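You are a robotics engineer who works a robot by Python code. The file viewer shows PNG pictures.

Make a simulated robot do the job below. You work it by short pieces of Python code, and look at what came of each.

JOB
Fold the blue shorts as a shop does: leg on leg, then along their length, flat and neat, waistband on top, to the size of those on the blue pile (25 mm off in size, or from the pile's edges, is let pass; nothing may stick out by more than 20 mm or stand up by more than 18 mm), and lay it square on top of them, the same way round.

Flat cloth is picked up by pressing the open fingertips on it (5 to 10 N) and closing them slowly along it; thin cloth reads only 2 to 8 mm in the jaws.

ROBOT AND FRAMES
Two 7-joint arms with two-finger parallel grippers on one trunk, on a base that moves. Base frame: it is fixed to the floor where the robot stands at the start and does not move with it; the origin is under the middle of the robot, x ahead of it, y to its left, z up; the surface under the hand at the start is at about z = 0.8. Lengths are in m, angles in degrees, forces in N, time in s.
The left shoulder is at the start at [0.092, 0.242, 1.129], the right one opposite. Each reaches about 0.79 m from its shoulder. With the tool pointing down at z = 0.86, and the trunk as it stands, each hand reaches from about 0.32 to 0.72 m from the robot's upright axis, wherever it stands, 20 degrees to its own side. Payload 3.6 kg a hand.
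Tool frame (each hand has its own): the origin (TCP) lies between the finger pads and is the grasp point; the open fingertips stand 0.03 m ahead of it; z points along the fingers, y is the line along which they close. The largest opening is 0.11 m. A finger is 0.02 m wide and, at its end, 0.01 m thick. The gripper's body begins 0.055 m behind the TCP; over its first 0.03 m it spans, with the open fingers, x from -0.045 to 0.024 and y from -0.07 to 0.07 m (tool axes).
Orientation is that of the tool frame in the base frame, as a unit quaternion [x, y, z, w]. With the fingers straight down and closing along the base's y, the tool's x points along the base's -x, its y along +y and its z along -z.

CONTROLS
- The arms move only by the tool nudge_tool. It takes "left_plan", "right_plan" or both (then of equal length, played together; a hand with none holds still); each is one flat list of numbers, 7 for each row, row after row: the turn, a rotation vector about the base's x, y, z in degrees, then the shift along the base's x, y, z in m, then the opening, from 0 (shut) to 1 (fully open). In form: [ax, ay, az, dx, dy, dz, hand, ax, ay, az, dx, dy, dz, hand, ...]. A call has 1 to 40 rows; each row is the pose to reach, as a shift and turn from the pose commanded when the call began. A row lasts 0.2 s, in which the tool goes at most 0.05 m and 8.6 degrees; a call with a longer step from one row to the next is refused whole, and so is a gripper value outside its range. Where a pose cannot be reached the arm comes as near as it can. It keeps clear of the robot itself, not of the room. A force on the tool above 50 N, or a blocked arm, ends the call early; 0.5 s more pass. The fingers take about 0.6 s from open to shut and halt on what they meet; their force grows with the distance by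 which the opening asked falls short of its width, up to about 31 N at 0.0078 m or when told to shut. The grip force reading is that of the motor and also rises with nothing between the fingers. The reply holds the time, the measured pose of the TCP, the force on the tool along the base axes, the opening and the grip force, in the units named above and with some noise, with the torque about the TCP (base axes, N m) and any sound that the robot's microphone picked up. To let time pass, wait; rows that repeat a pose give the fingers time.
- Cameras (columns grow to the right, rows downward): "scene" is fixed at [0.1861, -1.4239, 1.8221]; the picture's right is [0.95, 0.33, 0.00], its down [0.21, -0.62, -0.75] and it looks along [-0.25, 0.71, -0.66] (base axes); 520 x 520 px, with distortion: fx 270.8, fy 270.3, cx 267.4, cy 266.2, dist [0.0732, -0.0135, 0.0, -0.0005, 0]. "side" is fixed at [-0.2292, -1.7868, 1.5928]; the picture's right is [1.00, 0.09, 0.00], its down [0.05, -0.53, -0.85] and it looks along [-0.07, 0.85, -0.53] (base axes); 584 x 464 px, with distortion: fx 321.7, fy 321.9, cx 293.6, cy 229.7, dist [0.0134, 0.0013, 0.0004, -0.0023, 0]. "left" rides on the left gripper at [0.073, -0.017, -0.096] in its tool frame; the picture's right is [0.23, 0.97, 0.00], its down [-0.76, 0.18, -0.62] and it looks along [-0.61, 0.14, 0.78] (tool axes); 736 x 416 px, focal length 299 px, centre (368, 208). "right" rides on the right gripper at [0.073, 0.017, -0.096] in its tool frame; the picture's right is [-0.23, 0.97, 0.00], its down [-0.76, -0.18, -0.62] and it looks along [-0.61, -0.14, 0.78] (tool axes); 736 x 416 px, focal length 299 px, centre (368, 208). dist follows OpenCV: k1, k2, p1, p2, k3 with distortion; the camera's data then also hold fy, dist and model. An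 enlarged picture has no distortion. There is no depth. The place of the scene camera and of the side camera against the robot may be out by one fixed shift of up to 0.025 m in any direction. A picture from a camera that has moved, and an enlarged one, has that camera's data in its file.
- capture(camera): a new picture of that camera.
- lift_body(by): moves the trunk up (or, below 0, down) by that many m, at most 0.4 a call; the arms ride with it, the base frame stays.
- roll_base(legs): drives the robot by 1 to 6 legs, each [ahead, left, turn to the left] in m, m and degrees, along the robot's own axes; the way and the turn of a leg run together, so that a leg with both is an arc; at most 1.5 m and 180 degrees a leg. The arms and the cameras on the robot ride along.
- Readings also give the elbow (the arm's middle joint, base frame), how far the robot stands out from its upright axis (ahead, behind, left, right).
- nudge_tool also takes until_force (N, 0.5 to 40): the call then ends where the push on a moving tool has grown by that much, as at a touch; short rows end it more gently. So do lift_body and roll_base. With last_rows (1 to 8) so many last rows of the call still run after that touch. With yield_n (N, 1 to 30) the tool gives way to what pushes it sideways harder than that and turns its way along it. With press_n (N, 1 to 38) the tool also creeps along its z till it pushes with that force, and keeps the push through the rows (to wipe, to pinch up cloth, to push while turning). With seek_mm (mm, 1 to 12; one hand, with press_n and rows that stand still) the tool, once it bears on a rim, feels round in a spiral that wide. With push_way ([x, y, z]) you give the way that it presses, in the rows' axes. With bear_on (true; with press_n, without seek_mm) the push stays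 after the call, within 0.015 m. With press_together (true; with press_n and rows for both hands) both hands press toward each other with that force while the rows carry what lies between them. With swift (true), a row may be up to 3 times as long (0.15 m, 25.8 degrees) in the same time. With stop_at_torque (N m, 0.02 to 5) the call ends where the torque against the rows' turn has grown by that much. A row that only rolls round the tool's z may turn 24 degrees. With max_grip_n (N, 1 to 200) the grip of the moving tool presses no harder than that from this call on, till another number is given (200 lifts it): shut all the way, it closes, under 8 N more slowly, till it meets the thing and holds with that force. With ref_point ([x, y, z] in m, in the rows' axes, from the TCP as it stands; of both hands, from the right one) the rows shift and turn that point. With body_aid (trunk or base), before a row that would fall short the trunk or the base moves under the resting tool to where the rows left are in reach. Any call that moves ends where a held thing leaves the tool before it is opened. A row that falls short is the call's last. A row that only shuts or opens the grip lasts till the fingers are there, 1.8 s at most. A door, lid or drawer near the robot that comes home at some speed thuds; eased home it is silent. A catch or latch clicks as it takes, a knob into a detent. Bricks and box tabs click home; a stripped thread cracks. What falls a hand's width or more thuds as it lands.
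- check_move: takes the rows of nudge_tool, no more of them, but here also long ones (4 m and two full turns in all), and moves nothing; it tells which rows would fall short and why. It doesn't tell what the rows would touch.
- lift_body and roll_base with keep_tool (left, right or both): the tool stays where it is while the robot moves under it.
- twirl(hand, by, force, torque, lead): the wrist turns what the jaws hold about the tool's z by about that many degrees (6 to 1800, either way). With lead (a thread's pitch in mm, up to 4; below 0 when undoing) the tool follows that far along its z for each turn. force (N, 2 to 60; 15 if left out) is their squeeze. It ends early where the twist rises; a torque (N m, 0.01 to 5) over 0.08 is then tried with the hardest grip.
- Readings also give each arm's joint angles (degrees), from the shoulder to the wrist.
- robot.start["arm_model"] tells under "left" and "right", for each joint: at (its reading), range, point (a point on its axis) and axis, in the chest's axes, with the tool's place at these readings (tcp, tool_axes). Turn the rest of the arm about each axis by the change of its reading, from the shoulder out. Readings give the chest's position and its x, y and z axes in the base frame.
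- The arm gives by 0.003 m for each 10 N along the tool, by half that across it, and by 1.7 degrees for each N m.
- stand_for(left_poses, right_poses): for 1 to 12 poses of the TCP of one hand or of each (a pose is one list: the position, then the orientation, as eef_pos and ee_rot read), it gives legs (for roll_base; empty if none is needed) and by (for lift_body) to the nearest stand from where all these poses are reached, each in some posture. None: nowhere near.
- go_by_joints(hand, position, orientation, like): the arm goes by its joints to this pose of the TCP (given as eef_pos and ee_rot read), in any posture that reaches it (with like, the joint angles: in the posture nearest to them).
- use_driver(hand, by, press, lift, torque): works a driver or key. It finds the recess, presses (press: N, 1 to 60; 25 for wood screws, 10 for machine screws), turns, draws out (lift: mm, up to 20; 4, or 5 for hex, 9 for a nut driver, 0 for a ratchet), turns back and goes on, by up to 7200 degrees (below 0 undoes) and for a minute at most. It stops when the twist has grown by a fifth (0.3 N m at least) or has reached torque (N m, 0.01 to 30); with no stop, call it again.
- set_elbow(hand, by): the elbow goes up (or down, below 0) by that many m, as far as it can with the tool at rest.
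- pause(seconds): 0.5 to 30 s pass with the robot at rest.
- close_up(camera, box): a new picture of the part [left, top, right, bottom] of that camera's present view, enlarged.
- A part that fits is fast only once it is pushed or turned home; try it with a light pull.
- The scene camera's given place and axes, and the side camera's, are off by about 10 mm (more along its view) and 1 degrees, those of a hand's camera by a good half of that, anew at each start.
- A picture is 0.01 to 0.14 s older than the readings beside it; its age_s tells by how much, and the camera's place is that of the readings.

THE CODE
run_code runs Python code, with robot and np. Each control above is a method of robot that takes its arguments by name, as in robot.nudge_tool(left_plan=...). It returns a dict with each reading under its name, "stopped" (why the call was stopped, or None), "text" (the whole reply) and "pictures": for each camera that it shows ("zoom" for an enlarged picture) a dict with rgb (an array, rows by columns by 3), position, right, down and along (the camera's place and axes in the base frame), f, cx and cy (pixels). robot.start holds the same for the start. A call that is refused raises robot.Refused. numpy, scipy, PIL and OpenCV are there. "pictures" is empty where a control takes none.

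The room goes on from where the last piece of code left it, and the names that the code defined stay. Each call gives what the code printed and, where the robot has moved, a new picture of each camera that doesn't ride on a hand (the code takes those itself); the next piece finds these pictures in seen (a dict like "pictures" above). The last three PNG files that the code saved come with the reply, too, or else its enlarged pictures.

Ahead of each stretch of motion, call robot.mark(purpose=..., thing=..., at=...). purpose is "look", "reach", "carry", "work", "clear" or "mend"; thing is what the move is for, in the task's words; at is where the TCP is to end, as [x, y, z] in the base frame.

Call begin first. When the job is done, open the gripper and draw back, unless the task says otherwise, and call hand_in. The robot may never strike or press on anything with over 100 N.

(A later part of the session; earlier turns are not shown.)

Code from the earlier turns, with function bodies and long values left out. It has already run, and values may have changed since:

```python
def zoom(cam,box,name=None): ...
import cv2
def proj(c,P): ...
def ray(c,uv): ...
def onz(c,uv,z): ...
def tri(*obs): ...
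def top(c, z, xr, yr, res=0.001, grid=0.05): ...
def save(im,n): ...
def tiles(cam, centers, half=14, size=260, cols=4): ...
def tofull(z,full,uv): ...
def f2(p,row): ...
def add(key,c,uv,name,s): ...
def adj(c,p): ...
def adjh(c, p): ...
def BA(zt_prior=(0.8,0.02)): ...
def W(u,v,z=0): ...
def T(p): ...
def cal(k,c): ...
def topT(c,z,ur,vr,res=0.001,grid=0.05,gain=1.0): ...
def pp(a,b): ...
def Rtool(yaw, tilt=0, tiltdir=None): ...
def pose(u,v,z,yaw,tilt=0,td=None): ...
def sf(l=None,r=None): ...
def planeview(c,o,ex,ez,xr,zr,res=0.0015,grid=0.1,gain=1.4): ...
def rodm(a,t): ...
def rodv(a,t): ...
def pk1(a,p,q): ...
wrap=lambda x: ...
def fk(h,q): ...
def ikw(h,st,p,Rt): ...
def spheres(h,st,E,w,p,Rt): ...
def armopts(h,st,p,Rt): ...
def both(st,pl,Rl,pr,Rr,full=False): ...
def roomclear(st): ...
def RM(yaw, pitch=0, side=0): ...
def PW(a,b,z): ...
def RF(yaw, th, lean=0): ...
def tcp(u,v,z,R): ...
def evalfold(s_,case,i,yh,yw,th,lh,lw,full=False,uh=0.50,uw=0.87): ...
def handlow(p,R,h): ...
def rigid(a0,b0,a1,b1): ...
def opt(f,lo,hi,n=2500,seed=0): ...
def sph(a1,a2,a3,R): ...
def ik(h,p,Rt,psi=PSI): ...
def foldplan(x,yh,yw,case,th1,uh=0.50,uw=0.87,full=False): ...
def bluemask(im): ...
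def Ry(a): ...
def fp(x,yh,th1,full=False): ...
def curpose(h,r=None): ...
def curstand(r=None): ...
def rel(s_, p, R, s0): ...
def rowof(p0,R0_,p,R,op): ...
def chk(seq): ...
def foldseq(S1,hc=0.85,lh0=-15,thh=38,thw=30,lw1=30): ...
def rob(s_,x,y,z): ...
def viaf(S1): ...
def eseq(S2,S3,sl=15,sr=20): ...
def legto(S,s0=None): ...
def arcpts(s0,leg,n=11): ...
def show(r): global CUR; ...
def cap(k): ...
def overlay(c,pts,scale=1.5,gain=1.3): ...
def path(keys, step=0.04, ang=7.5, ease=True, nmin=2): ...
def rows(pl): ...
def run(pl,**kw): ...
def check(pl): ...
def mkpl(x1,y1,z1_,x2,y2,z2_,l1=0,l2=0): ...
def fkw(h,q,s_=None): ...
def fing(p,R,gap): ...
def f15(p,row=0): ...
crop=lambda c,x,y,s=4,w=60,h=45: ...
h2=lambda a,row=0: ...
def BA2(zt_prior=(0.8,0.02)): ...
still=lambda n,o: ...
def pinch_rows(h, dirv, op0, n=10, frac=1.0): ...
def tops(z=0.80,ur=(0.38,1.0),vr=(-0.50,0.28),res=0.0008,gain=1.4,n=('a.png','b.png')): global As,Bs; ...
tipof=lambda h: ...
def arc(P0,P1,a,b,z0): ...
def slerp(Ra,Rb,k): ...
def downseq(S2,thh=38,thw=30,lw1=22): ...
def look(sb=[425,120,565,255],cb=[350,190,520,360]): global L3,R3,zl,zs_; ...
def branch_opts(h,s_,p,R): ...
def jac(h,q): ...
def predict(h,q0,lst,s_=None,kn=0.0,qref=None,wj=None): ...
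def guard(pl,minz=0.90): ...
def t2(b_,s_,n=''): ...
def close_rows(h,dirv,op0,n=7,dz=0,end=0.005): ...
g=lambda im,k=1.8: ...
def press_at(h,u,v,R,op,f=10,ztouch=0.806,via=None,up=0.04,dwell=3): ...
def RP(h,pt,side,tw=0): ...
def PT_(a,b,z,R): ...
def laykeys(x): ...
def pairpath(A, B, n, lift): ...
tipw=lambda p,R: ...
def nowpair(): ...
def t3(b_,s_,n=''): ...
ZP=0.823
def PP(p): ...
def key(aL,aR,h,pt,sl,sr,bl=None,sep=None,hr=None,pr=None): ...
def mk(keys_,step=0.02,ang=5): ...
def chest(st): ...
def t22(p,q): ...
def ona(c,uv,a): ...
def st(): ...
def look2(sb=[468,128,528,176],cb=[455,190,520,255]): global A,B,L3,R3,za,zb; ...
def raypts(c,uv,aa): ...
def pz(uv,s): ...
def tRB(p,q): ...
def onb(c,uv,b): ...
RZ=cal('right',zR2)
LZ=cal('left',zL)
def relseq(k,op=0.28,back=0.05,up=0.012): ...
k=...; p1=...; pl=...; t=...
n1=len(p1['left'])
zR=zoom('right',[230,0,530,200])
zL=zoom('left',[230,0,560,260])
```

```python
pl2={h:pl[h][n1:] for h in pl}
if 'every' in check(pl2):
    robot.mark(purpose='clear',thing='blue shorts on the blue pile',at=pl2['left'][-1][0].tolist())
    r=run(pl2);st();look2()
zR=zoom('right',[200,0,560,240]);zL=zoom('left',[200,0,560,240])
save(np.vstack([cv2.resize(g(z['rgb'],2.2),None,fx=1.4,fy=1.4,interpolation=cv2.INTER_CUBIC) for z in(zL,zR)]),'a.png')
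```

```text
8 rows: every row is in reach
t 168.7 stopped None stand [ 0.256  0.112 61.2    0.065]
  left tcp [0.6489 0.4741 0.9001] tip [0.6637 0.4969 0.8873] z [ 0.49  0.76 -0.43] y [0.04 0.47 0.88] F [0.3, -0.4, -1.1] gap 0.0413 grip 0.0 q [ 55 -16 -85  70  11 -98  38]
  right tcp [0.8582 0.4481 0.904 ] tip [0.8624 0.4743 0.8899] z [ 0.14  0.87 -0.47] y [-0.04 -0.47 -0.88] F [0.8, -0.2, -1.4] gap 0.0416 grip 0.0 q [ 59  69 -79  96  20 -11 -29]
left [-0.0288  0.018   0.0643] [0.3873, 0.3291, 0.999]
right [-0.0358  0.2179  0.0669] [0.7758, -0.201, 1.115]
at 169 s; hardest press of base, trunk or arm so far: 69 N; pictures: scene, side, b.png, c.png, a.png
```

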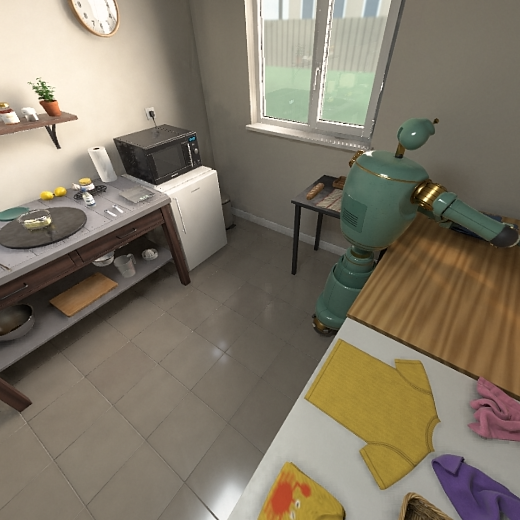

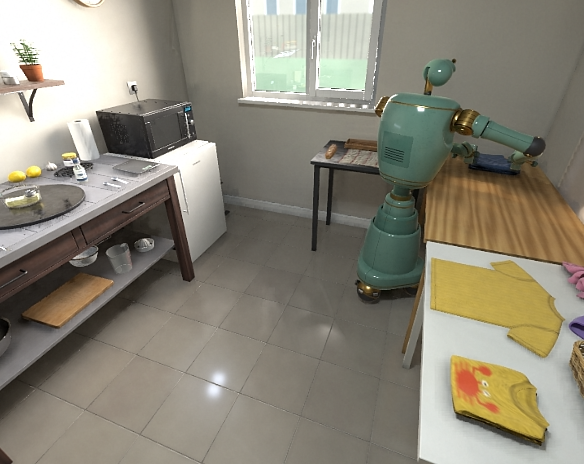

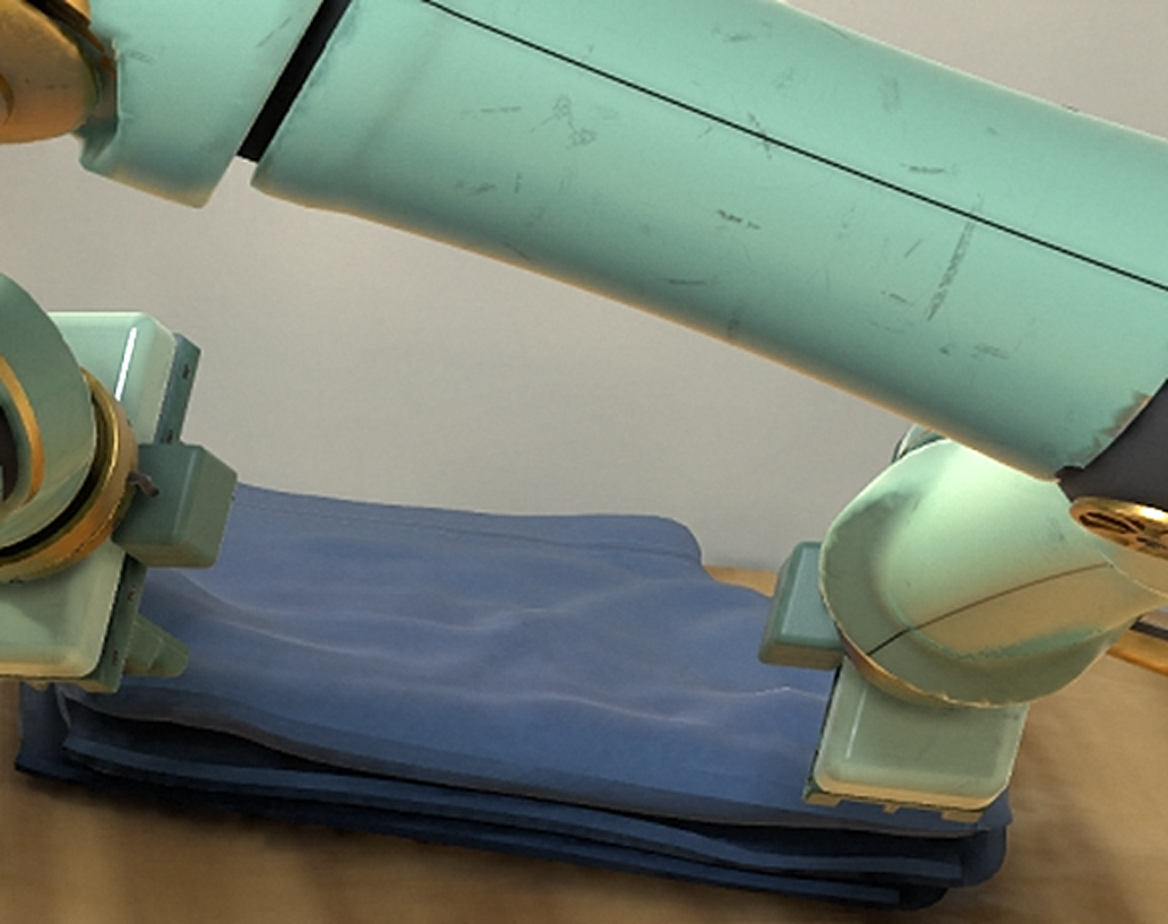

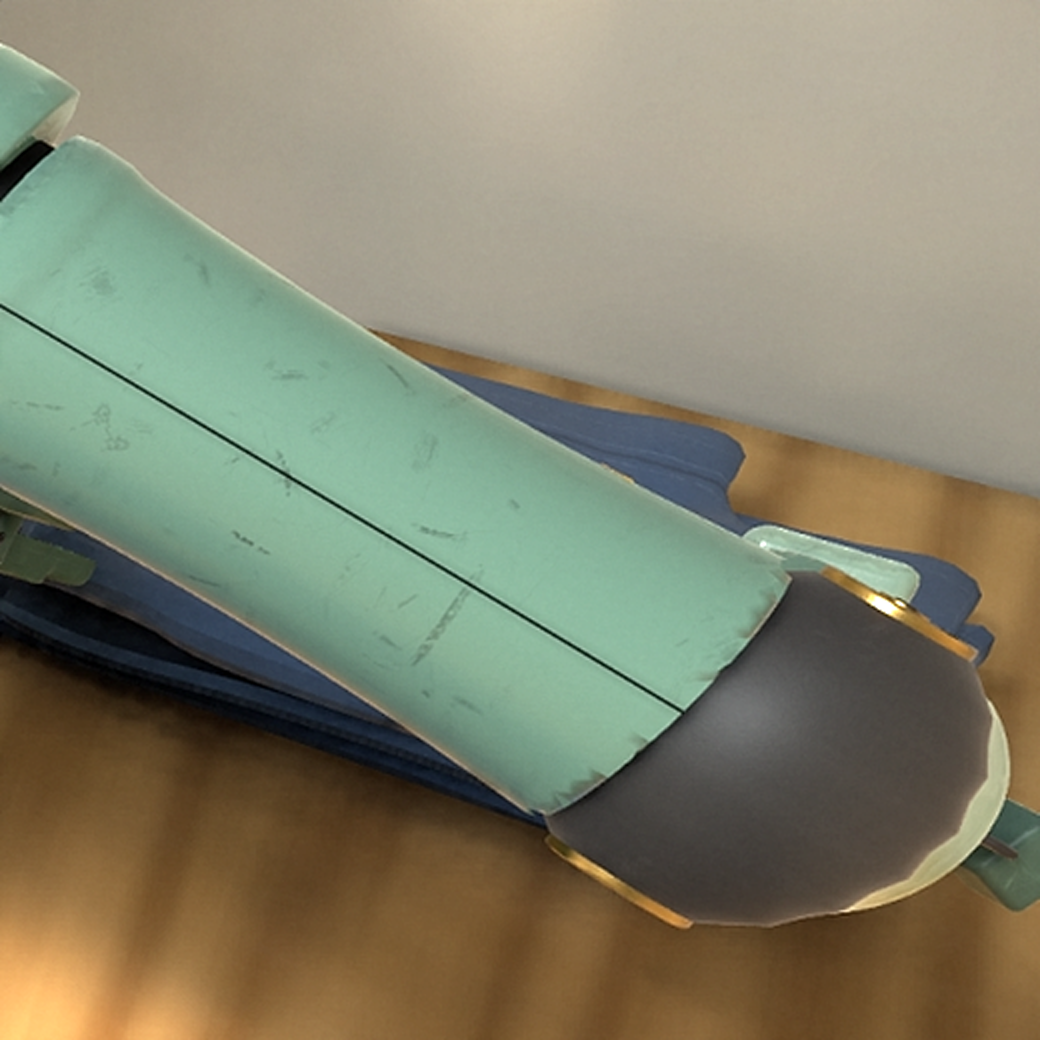

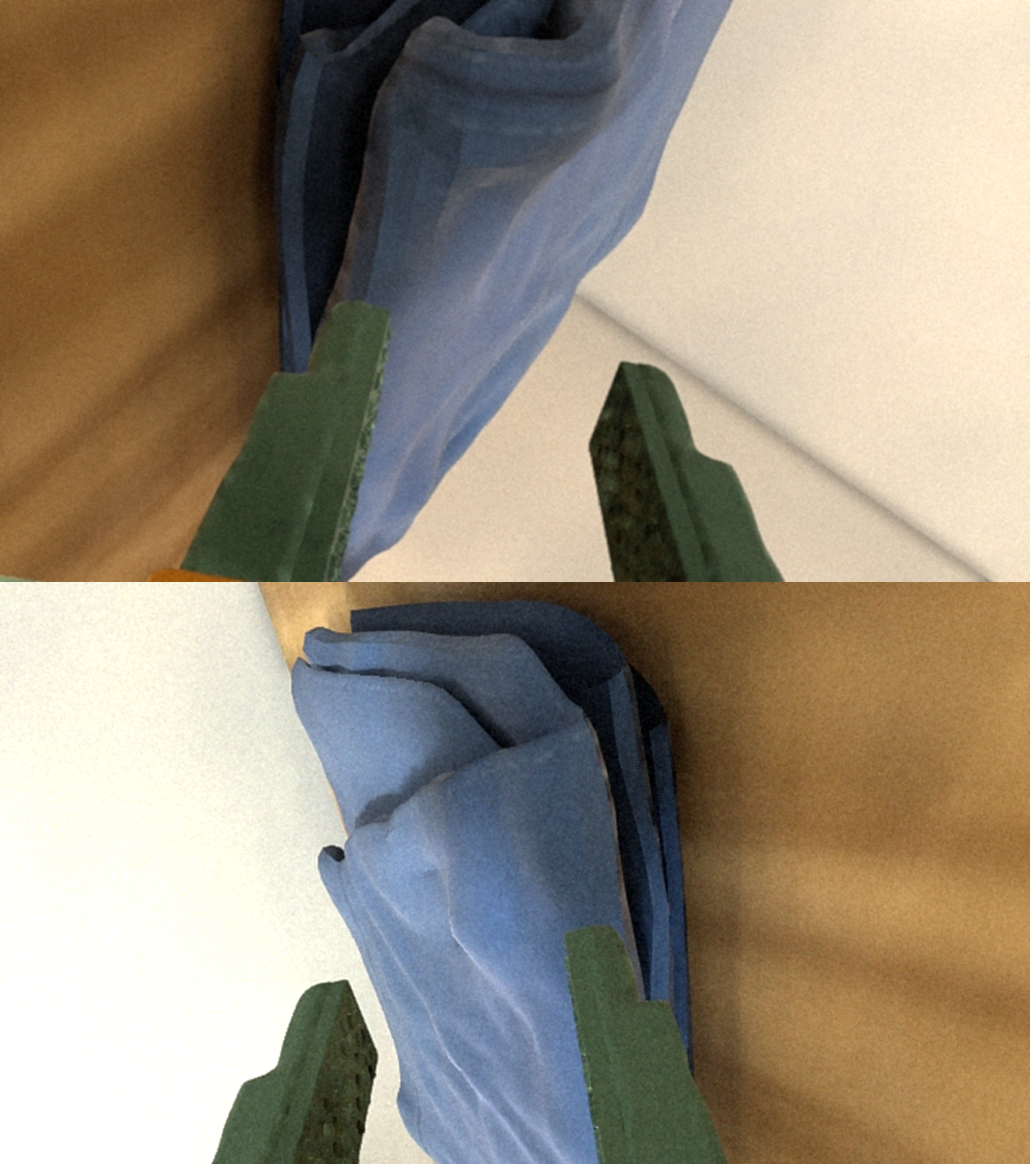

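```python
def grid(c,pts,lines,scale=1.6,gain=2.0):
    im=overlay(c,pts,scale=scale,gain=gain)
    for col,P in lines:
        q=[]
        for p in P:
            uv,z=proj(c,p)
            if z>0.01: q.append((uv+.5)*scale-.5)
        if len(q)>1: cv2.polylines(im,[np.int32(np.round(q))],False,col,1,cv2.LINE_AA)
    return im
L3=cap('left');R3=cap('right');Lc=cal('left',L3);Rc=cal('right',R3)
print(PP(Lc['position']),PP(Rc['position']))
def bl(b,h): return [PW(a,b,ZP+h) for a in np.linspace(0,0.266,10)]
def al(a,h): return [PW(a,b,ZP+h) for b in np.linspace(0,0.28,10)]
cols={0:(255,255,0),0.02:(0,255,0),0.04:(255,0,0)}
save(grid(Lc,{f'{a}':PW(a,0.01,ZP+0.04) for a in(0,0.03,0.06,0.1,0.15,0.2,0.266)},[(cols[h],bl(0.01,h)) for h in cols]+[(cols[h],al(0,h)) for h in cols]),'a.png')
save(grid(Rc,{},[(cols[h],al(0,h)) for h in cols]+[(cols[h],al(0.266,h)) for h in cols]),'b.png')
```

```text
[-0.1116 -0.0972  0.0912] [-0.1588  0.282   0.1118]
at 169 s; hardest press of base, trunk or arm so far: 69 N; pictures: a.png, b.png
```

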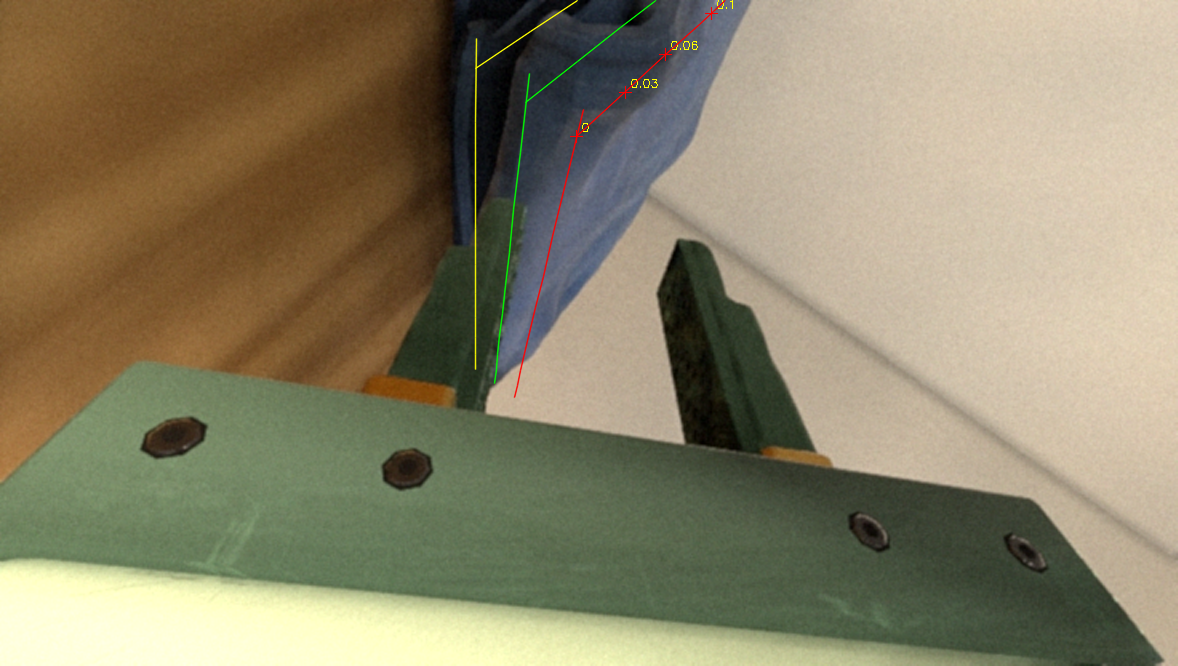

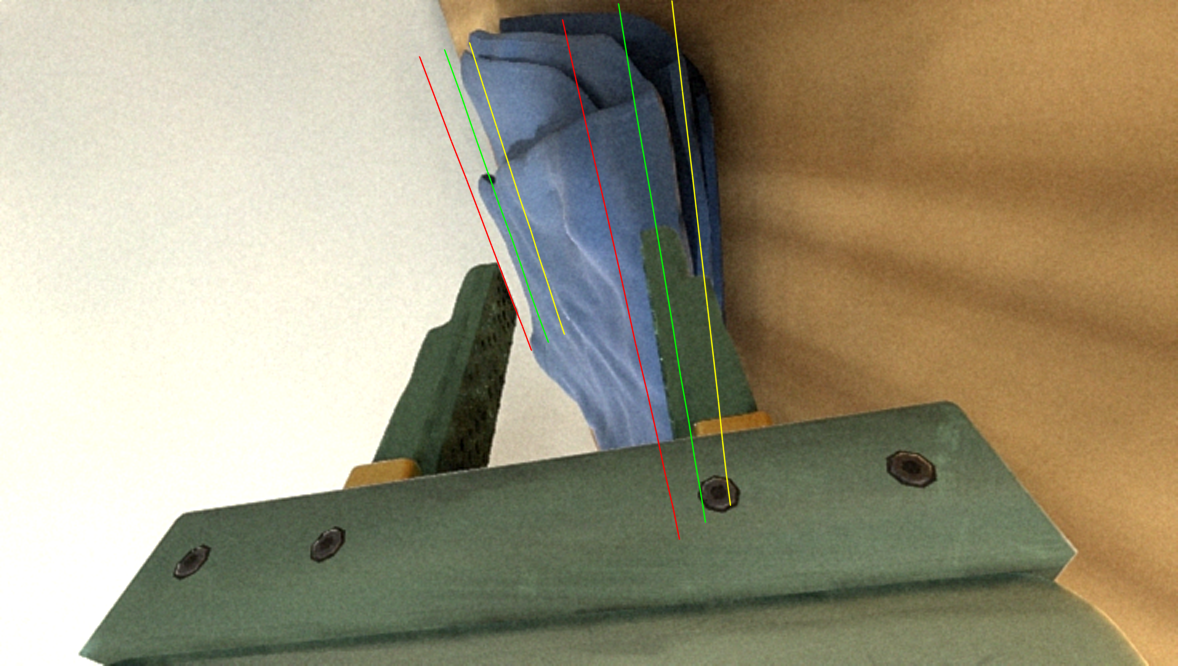

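```python
p,R=curpose('left')
def ontool(c,uv,x,p,R):
    o,d=ray(c,uv);o=R.T@(o-p);d=R.T@d;return (o+d*(x-o[0])/d[0]).round(4)
zf=zoom('left',[200,100,560,300]);save(cv2.resize(g(zf['rgb'],2.4),None,fx=1.6,fy=1.6,interpolation=cv2.INTER_CUBIC),'a.png')
for n,uv in dict(tip_in=(526,207),tip_out=(483,200),step_in=(470,245),step_out=(443,247),base_out=(390,375),base_in=(487,410),yel_out=(365,380),plate_c=(140,362),plate_c2=(1033,498)).items():
    print(n,ontool(Lc,pz(uv,1.6),0.01,p,R),ontool(Lc,pz(uv,1.6),0.024,p,R))
zq=zoom('side',[440,125,490,175]);save(cv2.resize(g(zq['rgb'],1.6),None,fx=2,fy=2,interpolation=cv2.INTER_CUBIC),'b.png')
```

```text
tip_in [ 0.01   -0.0189  0.0288] [ 0.024  -0.0181 -0.0021]
tip_out [ 0.01   -0.0305  0.0272] [ 0.024  -0.0268 -0.0033]
step_in [ 0.01   -0.0293  0.0021] [ 0.024  -0.0259 -0.0222]
step_out [ 0.01   -0.0346 -0.0012] [ 0.024  -0.03   -0.0247]
base_out [ 0.01   -0.0333 -0.0423] [ 0.024  -0.029  -0.0558]
base_in [ 0.01   -0.0177 -0.0464] [ 0.024  -0.0172 -0.0588]
yel_out [ 0.01   -0.0364 -0.0442] [ 0.024  -0.0313 -0.0571]
plate_c [ 0.01   -0.065  -0.0474] [ 0.024  -0.0529 -0.0596]
plate_c2 [ 0.01    0.0827 -0.0472] [ 0.024   0.0586 -0.0594]
at 169 s; hardest press of base, trunk or arm so far: 69 N; pictures: a.png, b.png
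```

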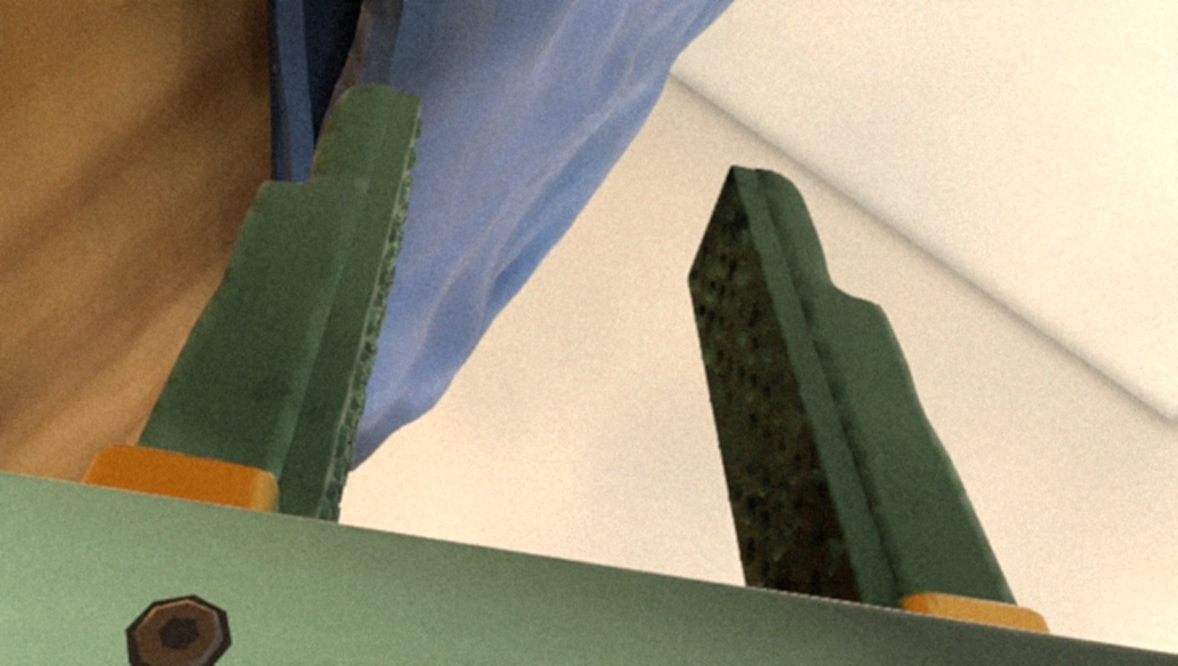

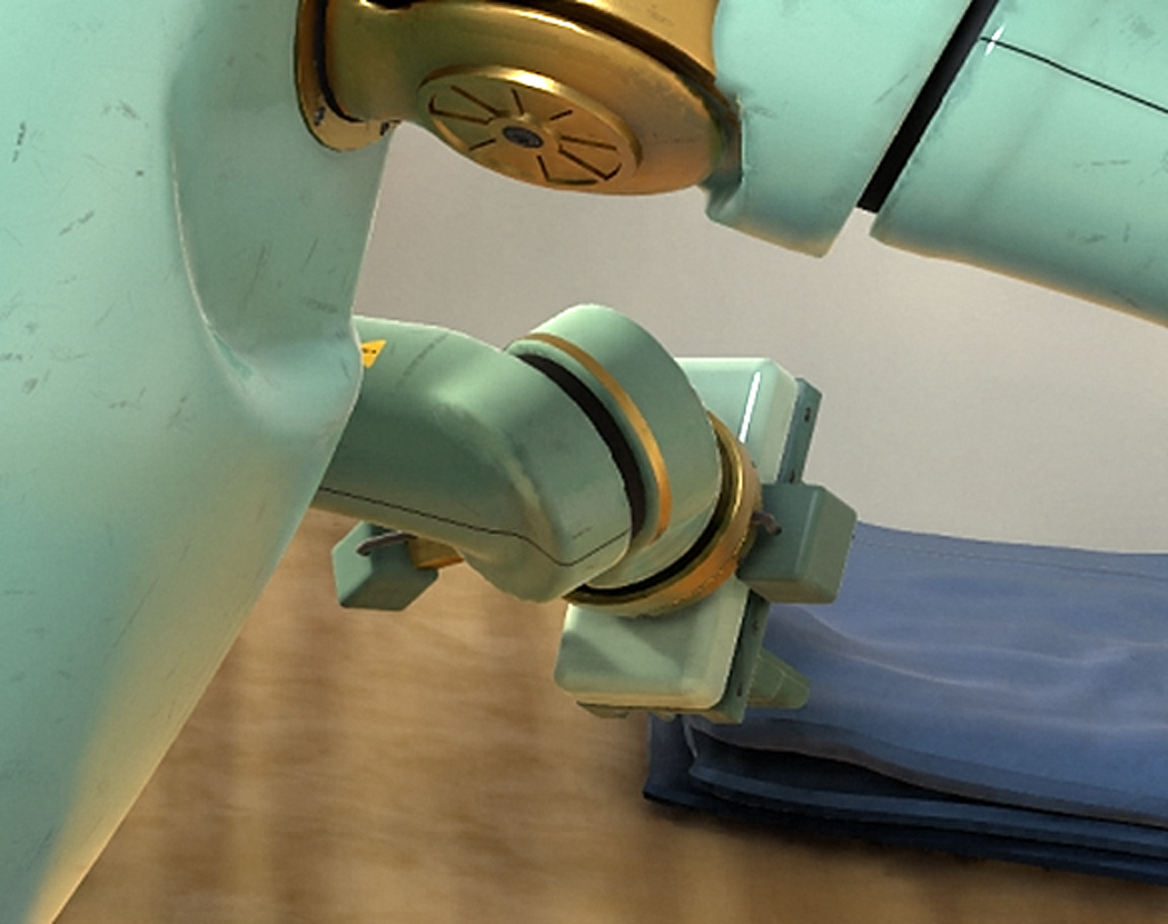

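```python
def iron(a,b,h,side=0,pt=86,hand='right'):
    # a,b: middle of the lower finger's outer face; h: its height above the pile
    R=RP(hand,pt,side);y=R[:,1]*np.sign(R[2,1])
    return PW(a,b,ZP+h)+0.07*y+0.0125*R[:,2],R
def ironat(hand='right'):
    p,R=curpose(hand);y=R[:,1]*np.sign(R[2,1]);return PP(p-0.07*y-0.0125*R[:,2]).round(4)
s0=curstand()
for a in(0.05,0.14,0.228):
    for sd in(0,5,10):
        p,R=iron(a,0.008,0.013,sd);print(a,sd,round(ikw('right',s0,p,R)[4],3),round(armopts('right',s0,p,R)[1],3))
Rl=RP('left',68,36);pL=PT_(0.0,-0.13,ZP+0.08,Rl)
pR,RR=iron(0.05,0.008,0.062)
print(both(s0,pL,Rl,pR,RR,True),both(s0,pL,Rl,*iron(0.05,0.008,0.013),True))
pl0,Rl0=curpose('left');pr0,Rr0=curpose('right')
mR=(iron(-0.03,0.13,0.075)[0],slerp(Rr0,RR,0.7) if True else RR)
pl=path({'left':[((pl0+pL)/2+W(0,-0.015,0.012),slerp(Rl0,Rl,0.6),0.38),(pL,Rl,0.38)],'right':[(mR[0],mR[1],0.9),(pR,RR,1.0)]},step=0.035)
check(pl);guard(pl)
c=dict(Lc);d=Rl@Rl0.T
c['position']=pL+d@(np.array(Lc['position'])-pl0)
for kk in('right','down','along'): c[kk]=d@np.array(Lc[kk])
print(PP(c['position']),[proj(c,PW(a,0,ZP+0.02))[0].round() for a in(0,0.13,0.27)])
```

```text
0.05 0 0.136 0.048
0.05 5 0.139 0.048
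0.05 10 0.14 0.048
0.14 0 0.064 0.048
0.14 5 0.066 0.048
0.14 10 0.067 0.048
0.228 0 -0.011 -0.011
0.228 5 -0.009 -0.009
0.228 10 -0.009 -0.009
(np.float64(0.07180432749319593), np.float64(0.07180432749319593), np.float64(0.09721125760776994), np.float64(0.08489731551306012), array([ 50.,  19., -87., 112.,  -0., -93.,  32.]), array([ 53.,  39., -72.,  98., -30., -36.,  17.])) (np.float64(0.04821125760777001), np.float64(0.07180432749319593), np.float64(0.04821125760777001), np.float64(0.08939052670757289), array([ 50.,  19., -87., 112.,  -0., -93.,  32.]), array([ 50.,  36., -73.,  90., -45., -34.,  29.]))
9 rows: every row is in reach
   left elbow lowest [0.185 0.485 0.975] end [0.12  0.52  0.986] q [ 55.  19. -92. 112.   3. -96.  38.] margin 10.0 j 2 hand low 0.859 err 0.0
   right elbow lowest [0.698 0.12  0.96 ] end [0.698 0.12  0.96 ] q [ 36.  31. -46.  98. -16. -25. -20.] margin 39.0 j 4 hand low 0.879 err 0.0
[-0.0635 -0.2594  0.0893] [array([280., 181.]), array([354.,  80.]), array([415.,  -2.])]
at 169 s; hardest press of base, trunk or arm so far: 69 N; pictures: scene, side
```

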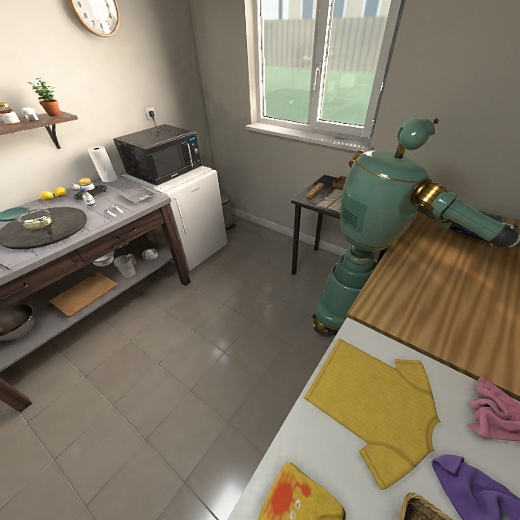

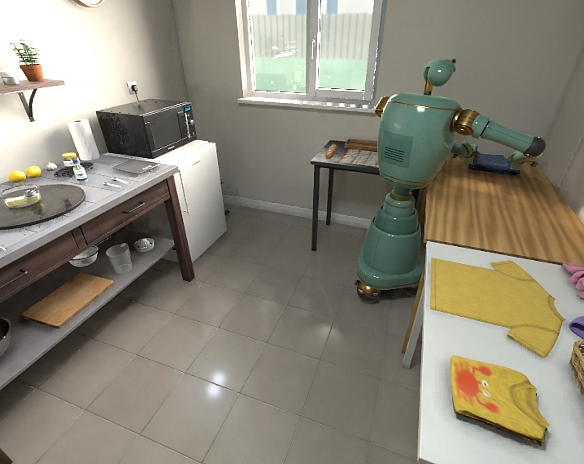

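```python
Rl=RP('left',68,32);pL=PT_(0.0,-0.135,ZP+0.09,Rl)
pR,RR=iron(0.052,0.002,0.064)
pl=path({'left':[((pl0+pL)/2+W(0,-0.012,0.012),slerp(Rl0,Rl,0.6),0.38),(pL,Rl,0.38)],'right':[(mR[0],mR[1],0.9),(pR,RR,1.0)]},step=0.035)
t=check(pl);guard(pl)
def lookH(bl=[200,0,560,240],br=[100,0,736,360],sb=[468,128,528,176],cb=[455,190,520,255]):
    global zL,zR,LZ,RZ
    look2(sb,cb)
    zR=zoom('right',br);zL=zoom('left',bl);LZ=cal('left',zL);RZ=cal('right',zR)
    im1=grid(LZ,{f'{a}':PW(a,0.01,ZP+0.04) for a in(0,0.05,0.1,0.15,0.2,0.266)},[(cols[h],bl_(0.01,h)) for h in cols],scale=1.5,gain=2.2)
    save(np.vstack([im1,cv2.resize(g(zR['rgb'],2.0),None,fx=1.5,fy=1.5,interpolation=cv2.INTER_CUBIC)]),'a.png')
def bl_(b,h): return [PW(a,b,ZP+h) for a in np.linspace(0,0.266,10)]
if 'every' in t:
    robot.mark(purpose='reach',thing='blue shorts: centre fold, to press it flat',at=pR.tolist())
    r=run(pl);st();print(ironat());lookH()
```

```text
9 rows: every row is in reach
   left elbow lowest [0.169 0.489 0.971] end [0.126 0.51  0.978] q [  53.   17.  -89.  113.    6. -102.   37.] margin 10.0 j 2 hand low 0.862 err 0.0
   right elbow lowest [0.697 0.124 0.959] end [0.697 0.124 0.959] q [ 37.  30. -47.  98. -16. -26. -20.] margin 39.0 j 4 hand low 0.879 err 0.0
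t 171.7 stopped None stand [ 0.256  0.112 61.2    0.065]
  left tcp [0.4955 0.5156 0.9229] tip [0.5134 0.5377 0.9132] z [ 0.6   0.73 -0.32] y [0.03 0.38 0.92] F [0.7, -0.6, -1.0] gap 0.0413 grip 0.1 q [  53   17  -89  113    7 -103   37]
  right tcp [0.6567 0.5955 0.9564] tip [0.6592 0.6253 0.9544] z [ 0.08  0.99 -0.07] y [-0.   -0.07 -1.  ] F [0.2, -0.6, -2.1] gap 0.1095 grip 0.0 q [ 35  30 -44  98 -13 -25 -25]
left [ 0.0001 -0.135   0.0902] [0.2631, 0.4571, 0.979]
right [0.0989 0.0035 0.1314] [0.6969, -0.0742, 0.954]
[0.0519 0.0034 0.0644]
at 172 s; hardest press of base, trunk or arm so far: 69 N; pictures: scene, side, b.png, c.png, a.png
```

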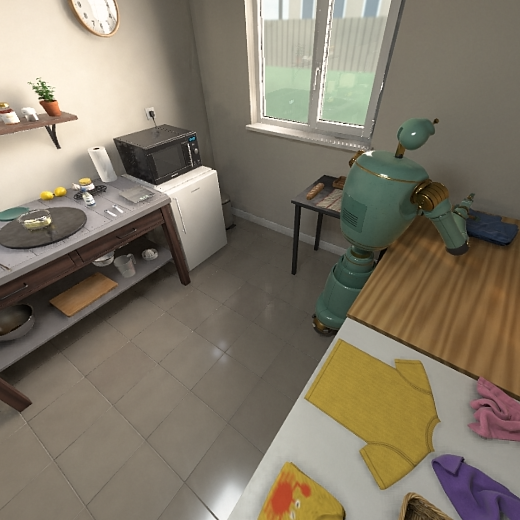

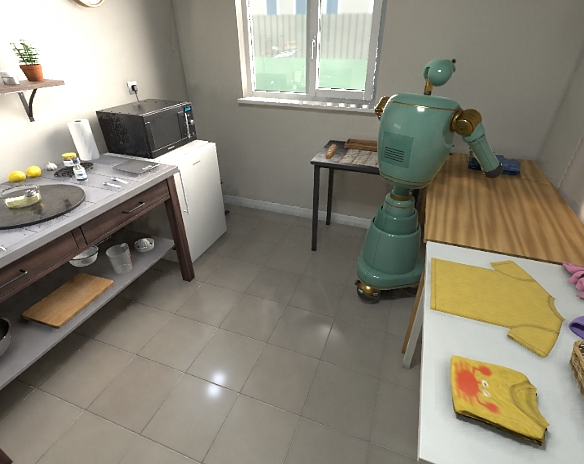

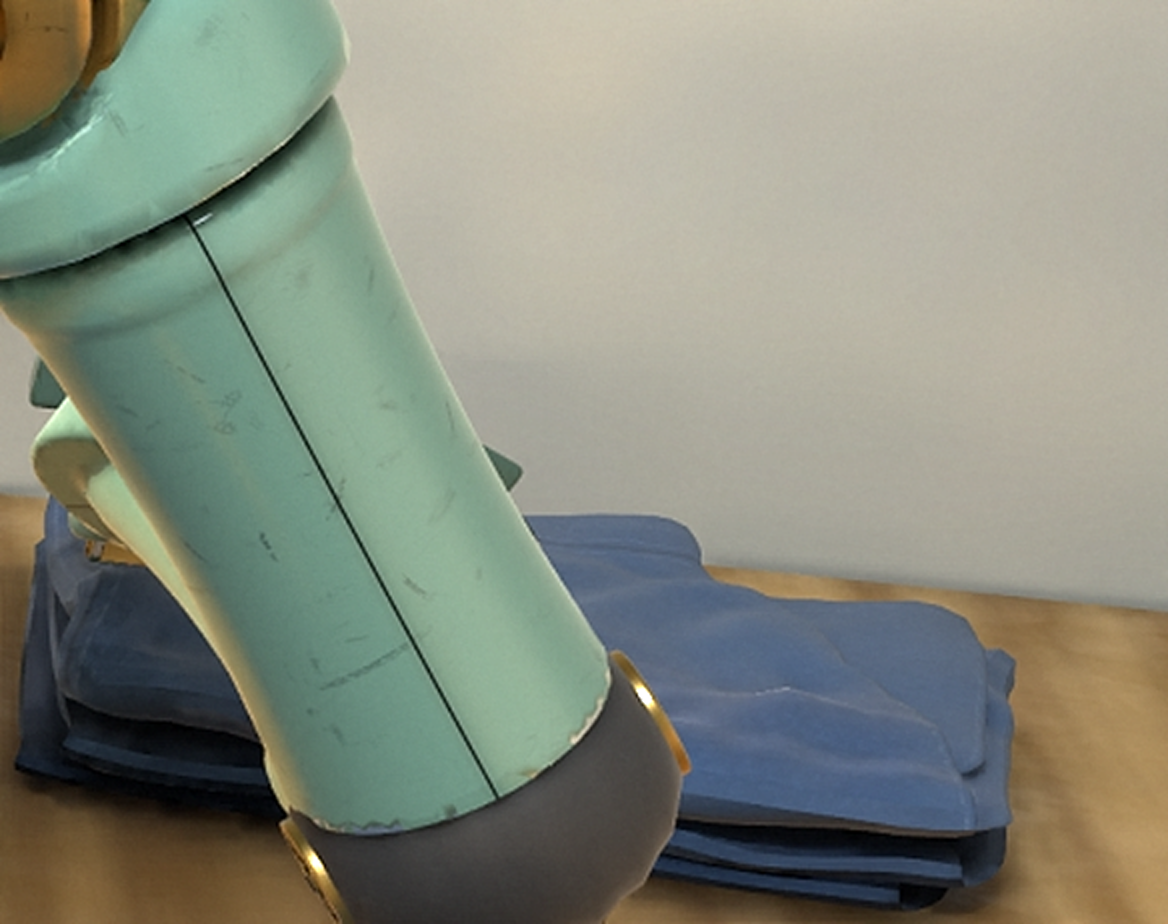

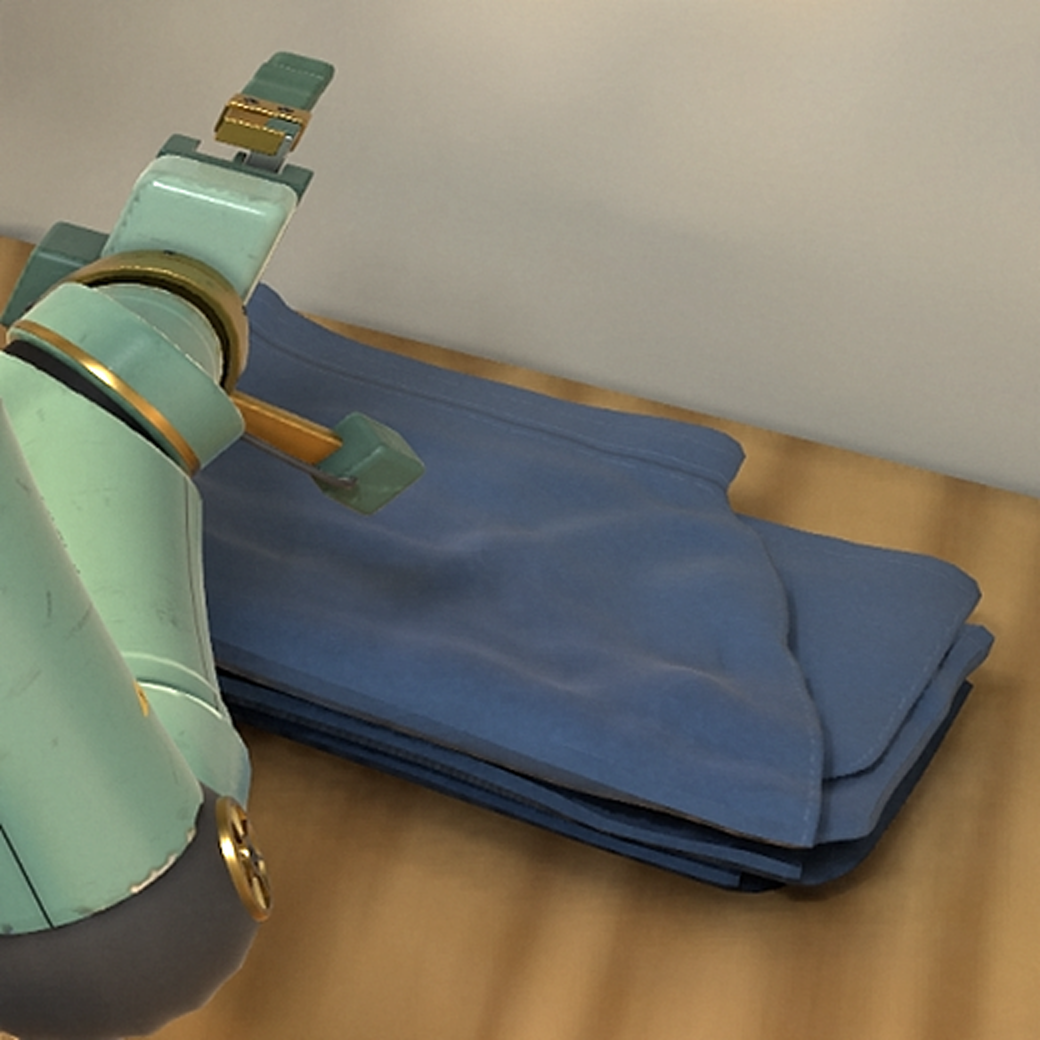

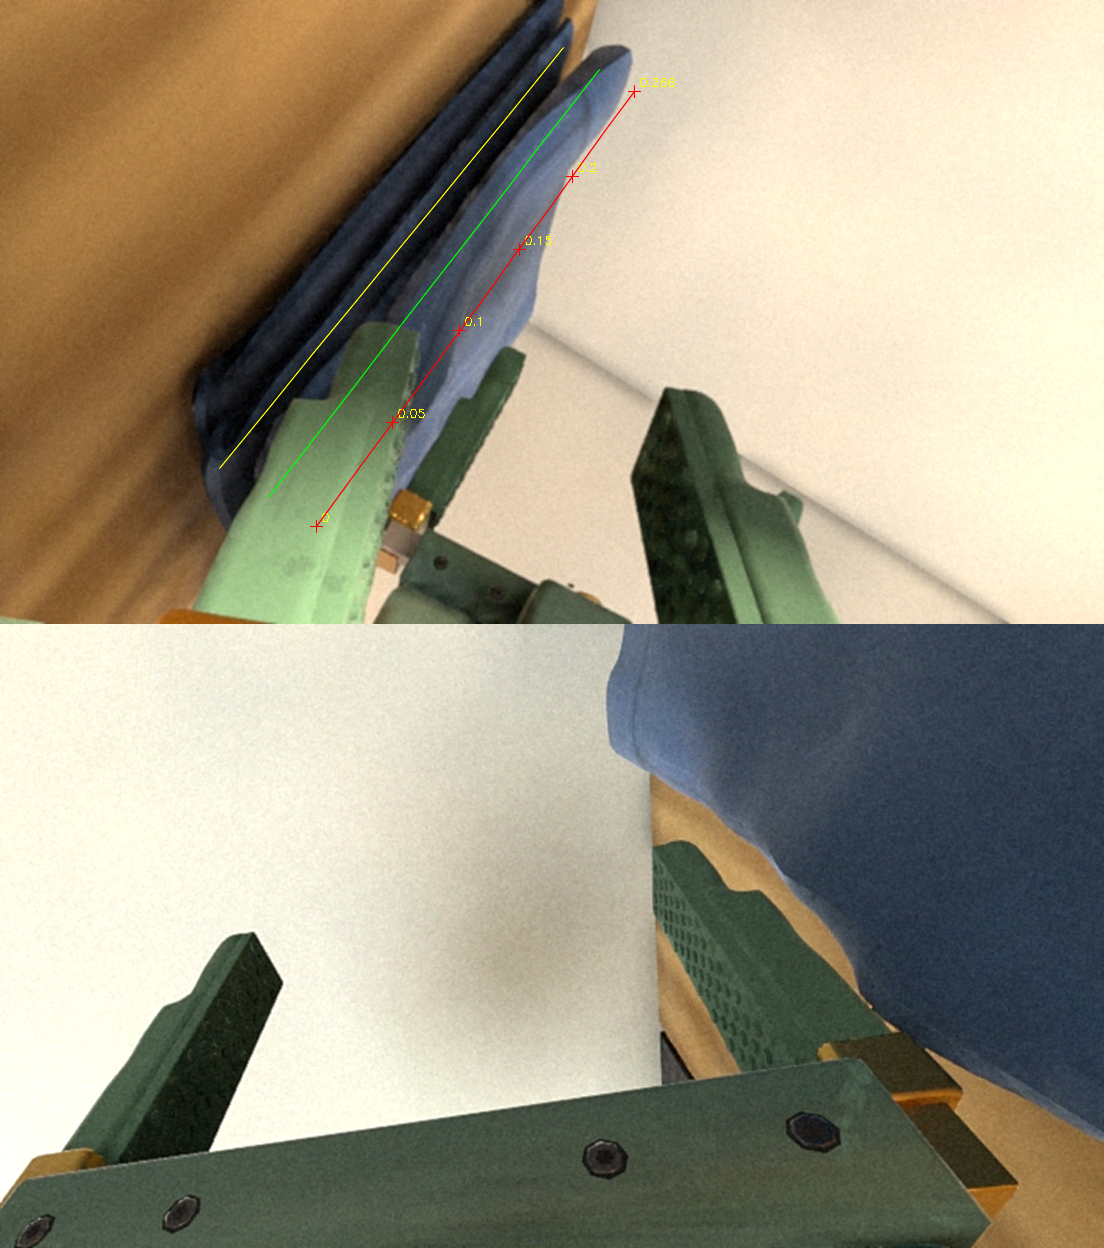

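```python
p,R=curpose('right');sg=np.sign(R[2,1])
def tp(x,y,z): return p+R@np.array([x,y*sg,z])
pts={'u+':tp(0.01,0.065,0.03),'u-':tp(-0.01,0.065,0.03),'l+':tp(0.01,-0.065,0.03),'l-':tp(-0.01,-0.065,0.03),'c+':tp(0.011,-0.072,-0.075),'c-':tp(-0.011,-0.072,-0.075)}
z1=zoom('scene',[460,188,490,218]);z2=zoom('side',[466,145,486,172]);z3=zoom('left',[280,60,460,220])
save(overlay(cal('scene',z1),pts,scale=1.6,gain=1.6),'c.png')
pts2=dict(pts);pts2.update({f'b{b}':PW(0.03,b,ZP+0.045) for b in(0,0.01,0.02)})
save(overlay(cal('side',z2),pts2,scale=2,gain=1.8),'b.png');save(overlay(cal('left',z3),pts,scale=1.5,gain=2.2),'a.png')
```

```text
at 172 s; hardest press of base, trunk or arm so far: 69 N; pictures: c.png, b.png, a.png
```

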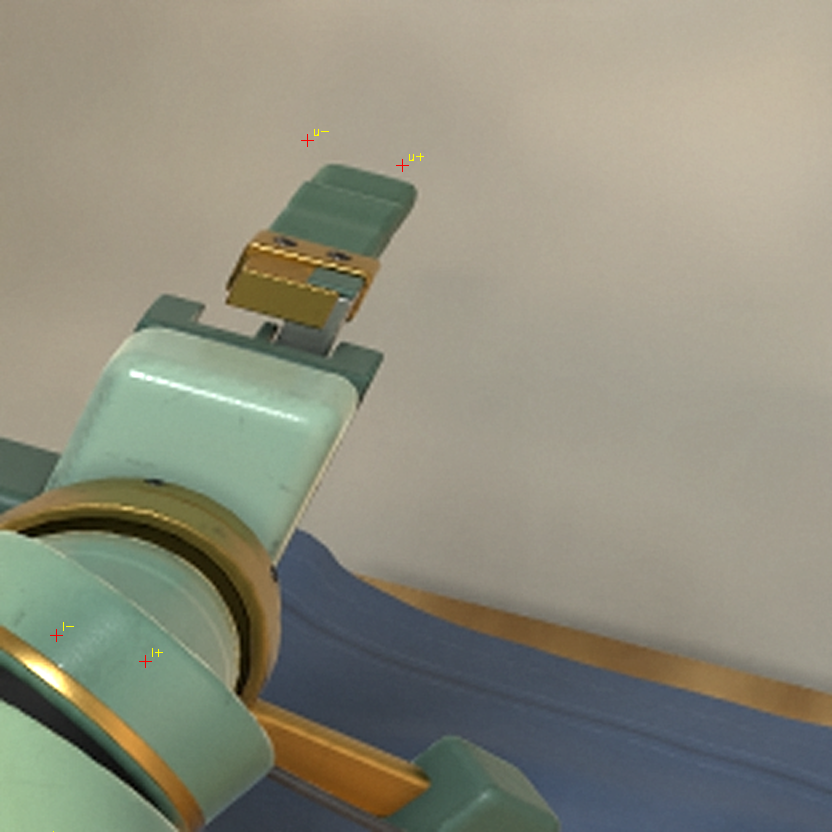

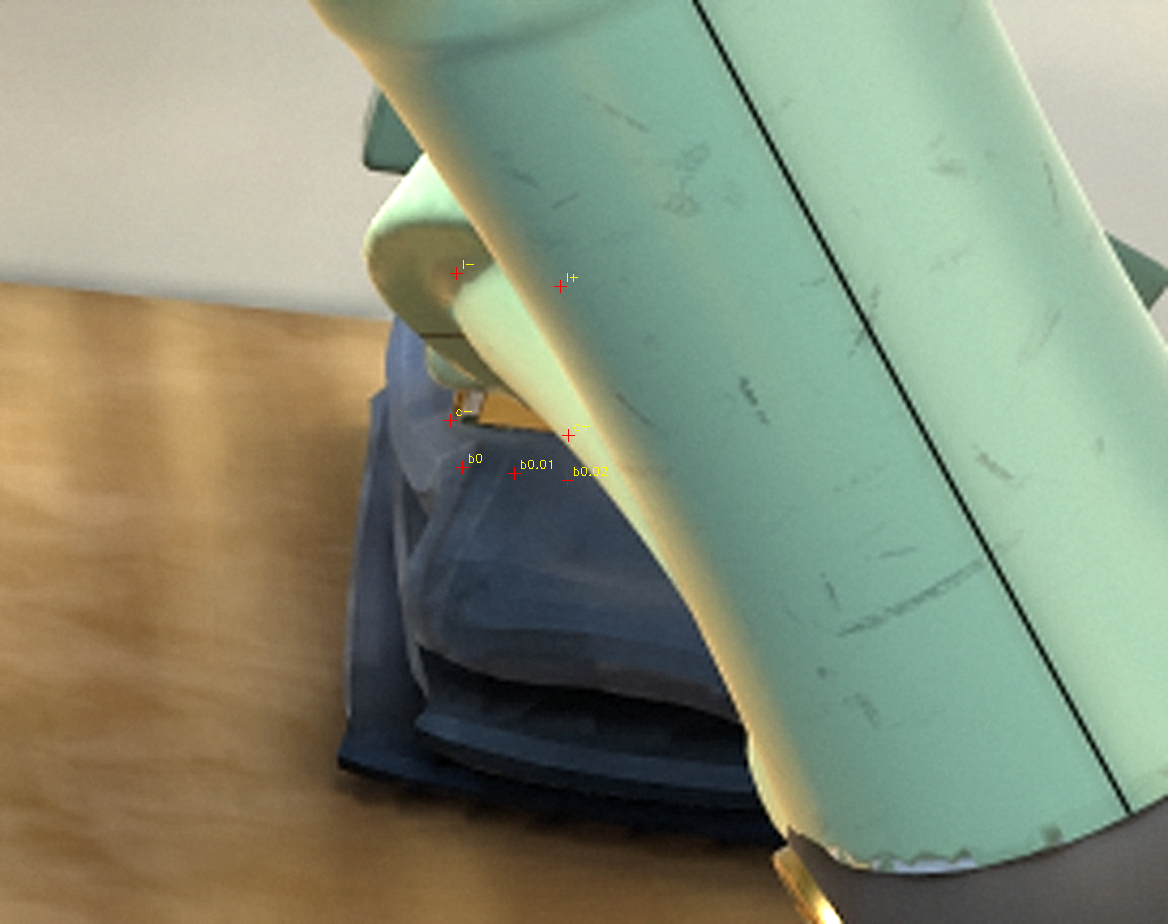

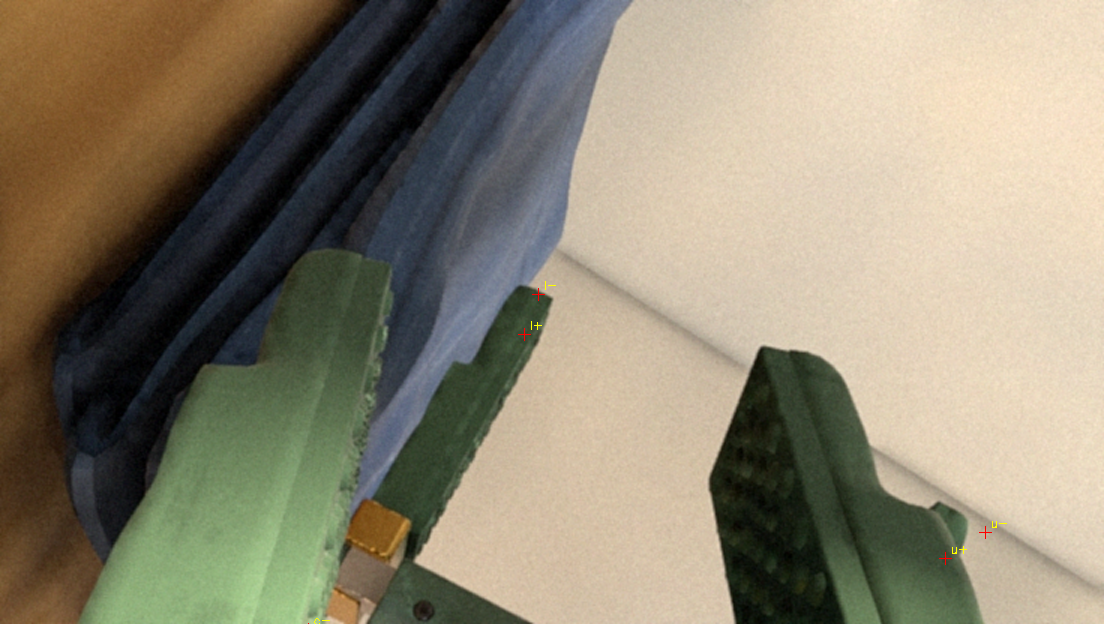

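```python
def ironpress(f=12,n=12,hand='right'):
    r=robot.nudge_tool(**{hand+'_plan':[0,0,0,0,0,0,1.0]*n},press_n=f,push_way=[0,0,-1]);show(r);print('iron',ironat(hand));return r
pR,RR=iron(0.052,0.004,0.036)
pl=path({'right':[(pR,RR,1.0)]},step=0.012);guard(pl)
robot.mark(purpose='work',thing='blue shorts: press the centre fold flat',at=iron(0.052,0.004,0.016)[0].tolist())
r=run(pl);r=ironpress();print(r['text'][-400:]);lookH()
```

```text
right elbow lowest [0.674 0.119 0.941] end [0.674 0.119 0.941] q [ 32.  26. -42.  93. -19. -20. -26.] margin 47.0 j 4 hand low 0.862 err 0.0
t 172.9 stopped None stand [ 0.256  0.112 61.2    0.065]
  left tcp [0.4955 0.5155 0.9229] tip [0.5134 0.5376 0.9132] z [ 0.6   0.73 -0.32] y [0.03 0.38 0.92] F [0.6, -0.4, -1.1] gap 0.0413 grip 0.0 q [  53   17  -89  113    7 -103   37]
  right tcp [0.6568 0.5965 0.928 ] tip [0.6593 0.6263 0.9258] z [ 0.08  0.99 -0.07] y [-0.01 -0.07 -1.  ] F [0.1, -0.5, -1.8] gap 0.1095 grip 0.1 q [ 32  27 -42  94 -19 -20 -26]
t 175.6 stopped None stand [ 0.256  0.112 61.2    0.065]
  left tcp [0.495  0.5148 0.9235] tip [0.5129 0.5368 0.9139] z [ 0.6   0.74 -0.32] y [0.03 0.38 0.93] F [0.7, -0.5, -1.3] gap 0.0413 grip 0.1 q [  53   17  -89  113    7 -103   37]
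  right tcp [0.6569 0.5962 0.8993] tip [0.6595 0.626  0.8972] z [ 0.08  0.99 -0.07] y [-0.01 -0.07 -1.  ] F [0.7, -0.7, 10.4] gap 0.1078 grip 0.0 q [ 28  23 -38  89 -26 -14 -27]
iron [0.0523 0.0032 0.0073]
1, 0.9278]
right joints allow a turn about the tool's z of: [230.0, -250.0]
trunk travel left (down, up): [-0.311, 0.452]
robot x, y, heading: [0.2772, 0.0372, 45.2]
stands out: [0.65, 0.32, 0.35, 0.42]
chest position: [0.3115, 0.0745, 1.1982]
chest axes: [[0.6959, 0.705, -0.1369], [-0.7117, 0.7025, -0.0002], [0.096, 0.0976, 0.9906]]
hardest press of base, trunk or arm so far: 69 N
stops so far: 3
at 176 s; hardest press of base, trunk or arm so far: 69 N; pictures: scene, side, b.png, c.png, a.png
```

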